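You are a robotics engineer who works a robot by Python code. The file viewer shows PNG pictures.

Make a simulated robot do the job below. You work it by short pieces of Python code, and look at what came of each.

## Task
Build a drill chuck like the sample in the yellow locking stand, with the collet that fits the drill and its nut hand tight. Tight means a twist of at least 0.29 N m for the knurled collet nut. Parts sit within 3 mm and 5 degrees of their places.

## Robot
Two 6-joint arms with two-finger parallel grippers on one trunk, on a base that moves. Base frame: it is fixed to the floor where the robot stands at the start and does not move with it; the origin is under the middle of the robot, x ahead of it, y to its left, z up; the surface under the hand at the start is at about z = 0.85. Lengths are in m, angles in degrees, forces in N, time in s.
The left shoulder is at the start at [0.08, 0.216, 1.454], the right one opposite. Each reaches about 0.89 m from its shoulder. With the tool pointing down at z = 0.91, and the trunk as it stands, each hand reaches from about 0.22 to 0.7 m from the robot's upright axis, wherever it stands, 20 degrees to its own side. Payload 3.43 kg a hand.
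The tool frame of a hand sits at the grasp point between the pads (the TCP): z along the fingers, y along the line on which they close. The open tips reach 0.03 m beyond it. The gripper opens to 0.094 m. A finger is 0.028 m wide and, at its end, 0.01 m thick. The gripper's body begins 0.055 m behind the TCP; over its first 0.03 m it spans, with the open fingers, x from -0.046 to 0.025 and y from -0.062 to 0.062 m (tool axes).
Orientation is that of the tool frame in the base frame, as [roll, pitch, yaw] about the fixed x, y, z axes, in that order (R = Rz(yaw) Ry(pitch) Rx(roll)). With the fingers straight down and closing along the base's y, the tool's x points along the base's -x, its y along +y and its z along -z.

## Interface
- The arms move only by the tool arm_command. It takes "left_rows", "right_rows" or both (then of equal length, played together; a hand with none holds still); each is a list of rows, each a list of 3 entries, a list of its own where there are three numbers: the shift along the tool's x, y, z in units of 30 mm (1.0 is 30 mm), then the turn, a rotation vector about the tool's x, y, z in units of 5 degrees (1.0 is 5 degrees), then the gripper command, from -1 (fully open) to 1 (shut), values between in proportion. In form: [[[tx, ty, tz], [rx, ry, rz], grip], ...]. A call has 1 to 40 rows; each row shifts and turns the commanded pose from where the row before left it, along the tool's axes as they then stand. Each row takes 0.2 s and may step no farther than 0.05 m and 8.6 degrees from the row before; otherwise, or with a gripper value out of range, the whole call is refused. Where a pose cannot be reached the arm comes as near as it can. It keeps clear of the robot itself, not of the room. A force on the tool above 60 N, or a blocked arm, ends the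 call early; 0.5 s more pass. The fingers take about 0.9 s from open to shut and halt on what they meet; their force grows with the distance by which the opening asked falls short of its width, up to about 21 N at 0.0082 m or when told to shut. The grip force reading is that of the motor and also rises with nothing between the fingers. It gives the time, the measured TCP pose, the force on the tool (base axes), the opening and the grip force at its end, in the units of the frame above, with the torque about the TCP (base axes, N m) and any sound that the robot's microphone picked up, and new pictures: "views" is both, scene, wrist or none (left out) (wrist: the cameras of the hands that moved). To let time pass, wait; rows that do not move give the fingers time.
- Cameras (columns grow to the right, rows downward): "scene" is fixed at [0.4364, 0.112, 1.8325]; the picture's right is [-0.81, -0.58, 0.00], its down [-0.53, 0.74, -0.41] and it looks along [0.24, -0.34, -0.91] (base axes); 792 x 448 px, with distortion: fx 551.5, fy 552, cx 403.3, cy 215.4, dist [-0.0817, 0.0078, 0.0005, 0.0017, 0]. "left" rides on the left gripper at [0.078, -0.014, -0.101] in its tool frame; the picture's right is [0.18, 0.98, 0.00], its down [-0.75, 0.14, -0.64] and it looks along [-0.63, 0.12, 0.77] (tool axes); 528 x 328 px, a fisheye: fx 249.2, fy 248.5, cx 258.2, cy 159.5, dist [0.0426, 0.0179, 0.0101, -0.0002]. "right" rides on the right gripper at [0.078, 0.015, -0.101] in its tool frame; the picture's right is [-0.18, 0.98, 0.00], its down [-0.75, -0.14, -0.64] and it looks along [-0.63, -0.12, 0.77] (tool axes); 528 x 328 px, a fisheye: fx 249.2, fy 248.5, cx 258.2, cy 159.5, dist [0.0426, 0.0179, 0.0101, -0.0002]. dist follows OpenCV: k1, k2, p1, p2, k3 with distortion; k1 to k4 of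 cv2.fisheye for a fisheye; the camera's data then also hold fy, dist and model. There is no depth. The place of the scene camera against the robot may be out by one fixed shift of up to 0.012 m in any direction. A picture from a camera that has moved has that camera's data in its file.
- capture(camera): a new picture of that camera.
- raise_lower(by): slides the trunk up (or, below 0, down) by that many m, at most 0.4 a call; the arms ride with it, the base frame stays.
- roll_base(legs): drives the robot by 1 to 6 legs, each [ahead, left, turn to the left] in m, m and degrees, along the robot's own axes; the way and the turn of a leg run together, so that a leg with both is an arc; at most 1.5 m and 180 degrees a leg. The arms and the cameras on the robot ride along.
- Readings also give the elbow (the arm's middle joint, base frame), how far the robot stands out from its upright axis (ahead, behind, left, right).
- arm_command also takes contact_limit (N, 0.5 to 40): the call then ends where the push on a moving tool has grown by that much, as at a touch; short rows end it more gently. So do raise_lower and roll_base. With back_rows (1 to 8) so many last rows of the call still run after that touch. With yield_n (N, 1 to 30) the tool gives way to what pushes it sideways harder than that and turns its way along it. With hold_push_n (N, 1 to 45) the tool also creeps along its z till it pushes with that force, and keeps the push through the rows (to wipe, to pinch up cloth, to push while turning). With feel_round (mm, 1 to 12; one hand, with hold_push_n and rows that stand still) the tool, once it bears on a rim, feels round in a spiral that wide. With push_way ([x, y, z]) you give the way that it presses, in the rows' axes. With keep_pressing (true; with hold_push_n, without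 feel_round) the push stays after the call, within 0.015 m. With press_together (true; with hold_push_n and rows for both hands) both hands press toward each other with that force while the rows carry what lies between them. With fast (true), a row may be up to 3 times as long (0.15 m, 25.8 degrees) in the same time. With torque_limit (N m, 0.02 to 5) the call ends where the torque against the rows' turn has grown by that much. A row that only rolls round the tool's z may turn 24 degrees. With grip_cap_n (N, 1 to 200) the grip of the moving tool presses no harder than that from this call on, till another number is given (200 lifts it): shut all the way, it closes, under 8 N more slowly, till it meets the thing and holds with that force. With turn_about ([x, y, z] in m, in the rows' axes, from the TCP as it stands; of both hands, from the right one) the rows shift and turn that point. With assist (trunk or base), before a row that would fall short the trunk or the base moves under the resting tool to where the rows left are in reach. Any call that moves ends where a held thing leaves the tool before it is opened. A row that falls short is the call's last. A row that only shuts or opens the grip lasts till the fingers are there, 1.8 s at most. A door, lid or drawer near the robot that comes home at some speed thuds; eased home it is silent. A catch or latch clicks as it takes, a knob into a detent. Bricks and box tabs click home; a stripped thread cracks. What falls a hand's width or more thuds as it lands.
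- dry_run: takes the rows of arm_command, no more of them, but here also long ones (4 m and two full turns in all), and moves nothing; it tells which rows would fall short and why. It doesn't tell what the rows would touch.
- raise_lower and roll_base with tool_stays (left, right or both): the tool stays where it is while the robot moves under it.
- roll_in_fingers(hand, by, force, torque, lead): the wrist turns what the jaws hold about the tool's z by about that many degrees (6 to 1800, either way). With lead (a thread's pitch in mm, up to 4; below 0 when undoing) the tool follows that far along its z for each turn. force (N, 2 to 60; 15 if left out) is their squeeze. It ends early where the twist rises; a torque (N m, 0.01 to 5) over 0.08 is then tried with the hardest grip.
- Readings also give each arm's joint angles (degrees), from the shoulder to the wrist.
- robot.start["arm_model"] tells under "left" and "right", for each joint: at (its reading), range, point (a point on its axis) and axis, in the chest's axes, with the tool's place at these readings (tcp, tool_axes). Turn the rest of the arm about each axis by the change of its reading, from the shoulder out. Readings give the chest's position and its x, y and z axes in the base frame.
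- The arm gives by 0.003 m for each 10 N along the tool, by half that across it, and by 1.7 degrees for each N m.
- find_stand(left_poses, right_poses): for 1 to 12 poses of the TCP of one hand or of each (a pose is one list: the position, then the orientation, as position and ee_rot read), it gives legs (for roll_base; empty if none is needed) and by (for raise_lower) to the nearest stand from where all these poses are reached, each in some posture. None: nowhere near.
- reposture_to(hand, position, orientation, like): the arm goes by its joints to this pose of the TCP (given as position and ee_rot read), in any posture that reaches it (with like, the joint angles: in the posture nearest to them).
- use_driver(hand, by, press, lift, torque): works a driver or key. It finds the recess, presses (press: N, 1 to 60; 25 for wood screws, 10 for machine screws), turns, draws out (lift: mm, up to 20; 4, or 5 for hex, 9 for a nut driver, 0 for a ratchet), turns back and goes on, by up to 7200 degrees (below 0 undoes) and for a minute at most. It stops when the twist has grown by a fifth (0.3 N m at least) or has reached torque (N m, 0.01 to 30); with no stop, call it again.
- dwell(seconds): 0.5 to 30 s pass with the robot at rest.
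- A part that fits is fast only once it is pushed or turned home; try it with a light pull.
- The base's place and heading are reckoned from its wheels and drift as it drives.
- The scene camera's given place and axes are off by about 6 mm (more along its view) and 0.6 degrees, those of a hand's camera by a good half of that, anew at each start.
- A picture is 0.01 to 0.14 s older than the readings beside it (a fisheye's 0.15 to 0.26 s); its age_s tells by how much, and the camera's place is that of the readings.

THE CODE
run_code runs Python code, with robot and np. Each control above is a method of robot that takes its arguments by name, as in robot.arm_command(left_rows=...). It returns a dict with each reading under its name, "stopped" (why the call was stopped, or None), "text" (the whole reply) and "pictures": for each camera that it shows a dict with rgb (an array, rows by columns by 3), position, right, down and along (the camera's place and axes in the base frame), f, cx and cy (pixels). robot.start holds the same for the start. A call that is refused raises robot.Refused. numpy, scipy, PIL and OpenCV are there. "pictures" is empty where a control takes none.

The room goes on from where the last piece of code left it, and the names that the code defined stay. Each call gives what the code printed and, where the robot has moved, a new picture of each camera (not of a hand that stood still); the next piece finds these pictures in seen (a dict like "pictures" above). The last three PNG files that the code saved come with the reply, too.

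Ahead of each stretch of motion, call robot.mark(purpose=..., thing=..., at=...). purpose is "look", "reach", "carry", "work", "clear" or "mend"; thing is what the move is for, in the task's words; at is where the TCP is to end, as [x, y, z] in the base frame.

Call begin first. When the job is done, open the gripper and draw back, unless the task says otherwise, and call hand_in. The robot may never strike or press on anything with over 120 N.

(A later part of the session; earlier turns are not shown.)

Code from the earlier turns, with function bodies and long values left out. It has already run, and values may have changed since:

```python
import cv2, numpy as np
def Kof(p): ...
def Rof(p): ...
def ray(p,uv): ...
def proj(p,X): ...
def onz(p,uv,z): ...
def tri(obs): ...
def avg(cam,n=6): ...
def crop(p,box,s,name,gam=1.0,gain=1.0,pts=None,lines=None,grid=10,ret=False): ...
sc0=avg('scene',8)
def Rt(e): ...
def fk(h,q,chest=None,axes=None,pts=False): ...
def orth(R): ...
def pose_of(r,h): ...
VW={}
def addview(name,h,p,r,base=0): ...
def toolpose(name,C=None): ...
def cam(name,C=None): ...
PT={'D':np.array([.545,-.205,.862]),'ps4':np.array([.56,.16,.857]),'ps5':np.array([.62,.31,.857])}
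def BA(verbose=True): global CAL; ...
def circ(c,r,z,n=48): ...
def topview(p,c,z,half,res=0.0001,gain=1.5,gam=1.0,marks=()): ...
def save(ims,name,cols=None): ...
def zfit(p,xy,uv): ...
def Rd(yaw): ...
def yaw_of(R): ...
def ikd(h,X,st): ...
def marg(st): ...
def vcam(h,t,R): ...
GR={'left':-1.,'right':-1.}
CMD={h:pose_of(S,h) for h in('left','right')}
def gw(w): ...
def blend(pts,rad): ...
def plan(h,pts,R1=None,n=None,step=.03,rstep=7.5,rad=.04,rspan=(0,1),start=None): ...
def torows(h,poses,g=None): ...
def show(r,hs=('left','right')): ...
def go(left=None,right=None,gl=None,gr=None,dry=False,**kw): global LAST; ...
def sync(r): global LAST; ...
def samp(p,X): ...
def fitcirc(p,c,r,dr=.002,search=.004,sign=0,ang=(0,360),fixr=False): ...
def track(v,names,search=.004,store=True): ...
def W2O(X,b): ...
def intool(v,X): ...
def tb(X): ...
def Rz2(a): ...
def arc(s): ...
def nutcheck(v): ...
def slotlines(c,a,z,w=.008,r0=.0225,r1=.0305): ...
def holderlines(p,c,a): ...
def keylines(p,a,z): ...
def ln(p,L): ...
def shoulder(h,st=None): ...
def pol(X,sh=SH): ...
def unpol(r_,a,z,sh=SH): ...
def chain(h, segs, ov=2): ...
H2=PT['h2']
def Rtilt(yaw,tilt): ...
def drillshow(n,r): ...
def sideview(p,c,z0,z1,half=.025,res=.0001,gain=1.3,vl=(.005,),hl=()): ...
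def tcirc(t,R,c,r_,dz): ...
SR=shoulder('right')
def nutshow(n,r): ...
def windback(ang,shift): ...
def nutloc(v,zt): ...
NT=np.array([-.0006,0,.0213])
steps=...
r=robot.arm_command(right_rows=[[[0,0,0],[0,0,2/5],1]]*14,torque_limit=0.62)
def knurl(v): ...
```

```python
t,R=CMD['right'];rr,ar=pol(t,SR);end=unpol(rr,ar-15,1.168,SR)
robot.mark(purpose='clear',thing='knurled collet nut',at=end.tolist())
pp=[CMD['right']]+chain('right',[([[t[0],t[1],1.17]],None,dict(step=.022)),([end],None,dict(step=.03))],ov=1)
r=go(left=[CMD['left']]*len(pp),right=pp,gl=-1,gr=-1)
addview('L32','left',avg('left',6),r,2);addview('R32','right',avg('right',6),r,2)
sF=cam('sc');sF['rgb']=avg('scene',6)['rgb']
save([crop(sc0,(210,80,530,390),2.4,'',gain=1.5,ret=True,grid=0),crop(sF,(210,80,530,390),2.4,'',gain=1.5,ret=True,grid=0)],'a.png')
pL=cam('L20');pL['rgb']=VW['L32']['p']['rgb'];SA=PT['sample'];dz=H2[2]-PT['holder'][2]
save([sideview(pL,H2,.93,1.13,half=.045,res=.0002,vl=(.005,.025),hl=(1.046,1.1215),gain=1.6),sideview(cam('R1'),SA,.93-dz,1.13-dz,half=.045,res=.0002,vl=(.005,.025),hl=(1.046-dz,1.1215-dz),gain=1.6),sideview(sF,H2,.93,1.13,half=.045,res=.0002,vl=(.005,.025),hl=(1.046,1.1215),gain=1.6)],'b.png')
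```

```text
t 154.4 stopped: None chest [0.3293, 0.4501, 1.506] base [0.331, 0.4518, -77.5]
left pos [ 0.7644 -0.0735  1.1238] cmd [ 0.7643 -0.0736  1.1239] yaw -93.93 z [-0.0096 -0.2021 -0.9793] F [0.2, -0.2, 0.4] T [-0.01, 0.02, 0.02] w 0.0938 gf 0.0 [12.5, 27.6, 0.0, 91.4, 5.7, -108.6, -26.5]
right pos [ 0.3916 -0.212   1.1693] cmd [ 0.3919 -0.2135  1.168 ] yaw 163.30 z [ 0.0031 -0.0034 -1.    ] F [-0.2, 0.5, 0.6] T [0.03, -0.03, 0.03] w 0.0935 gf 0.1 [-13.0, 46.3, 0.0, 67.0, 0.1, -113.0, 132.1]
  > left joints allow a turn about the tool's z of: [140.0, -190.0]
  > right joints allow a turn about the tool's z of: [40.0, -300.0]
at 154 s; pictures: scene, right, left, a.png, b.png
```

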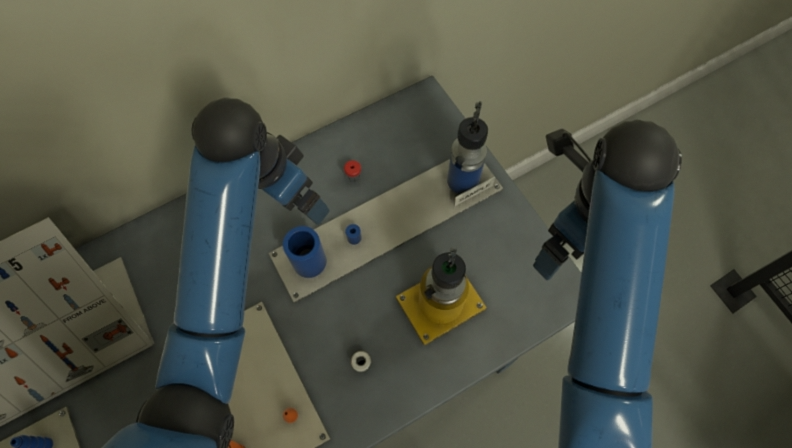

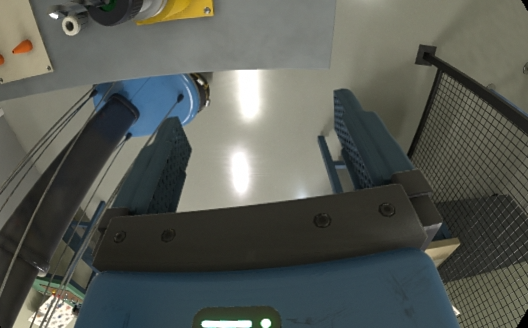

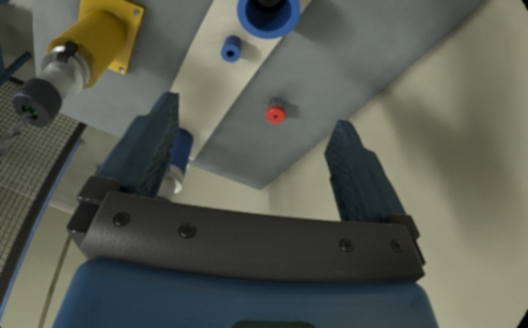

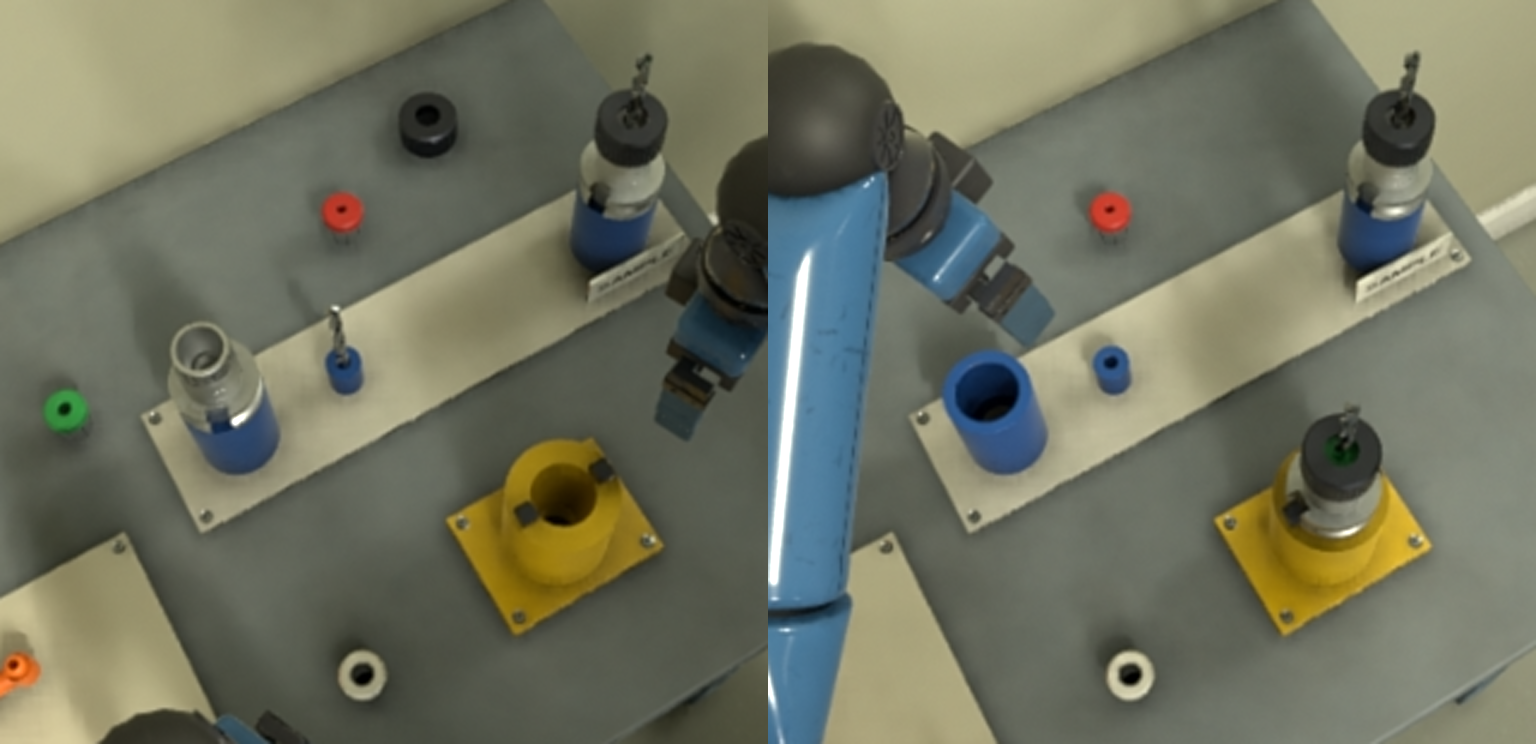

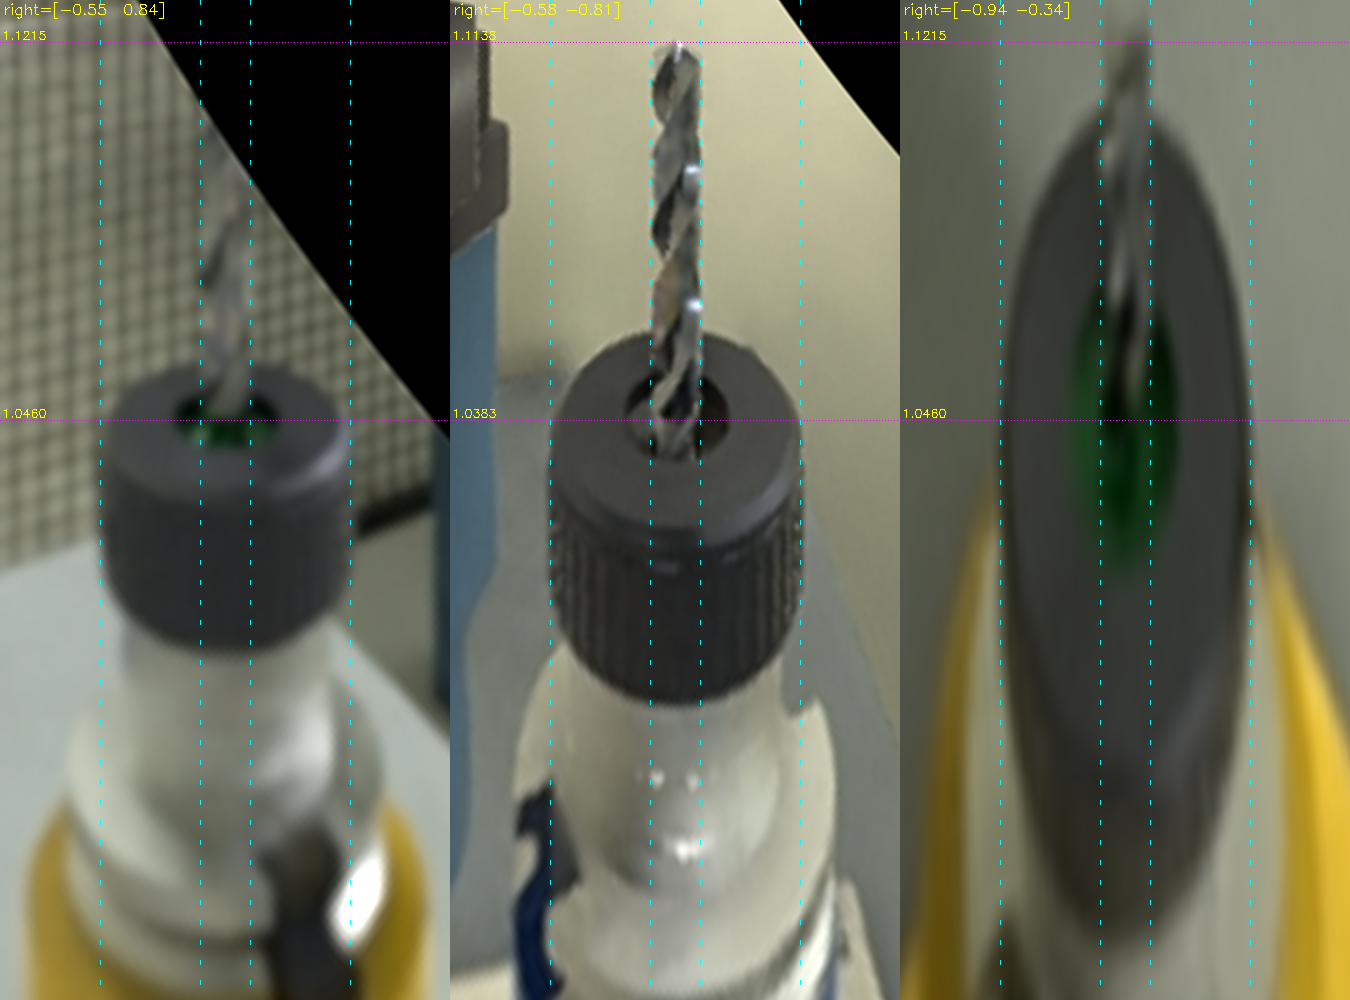

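Request:
hand_in()

```text
Handed in.
```

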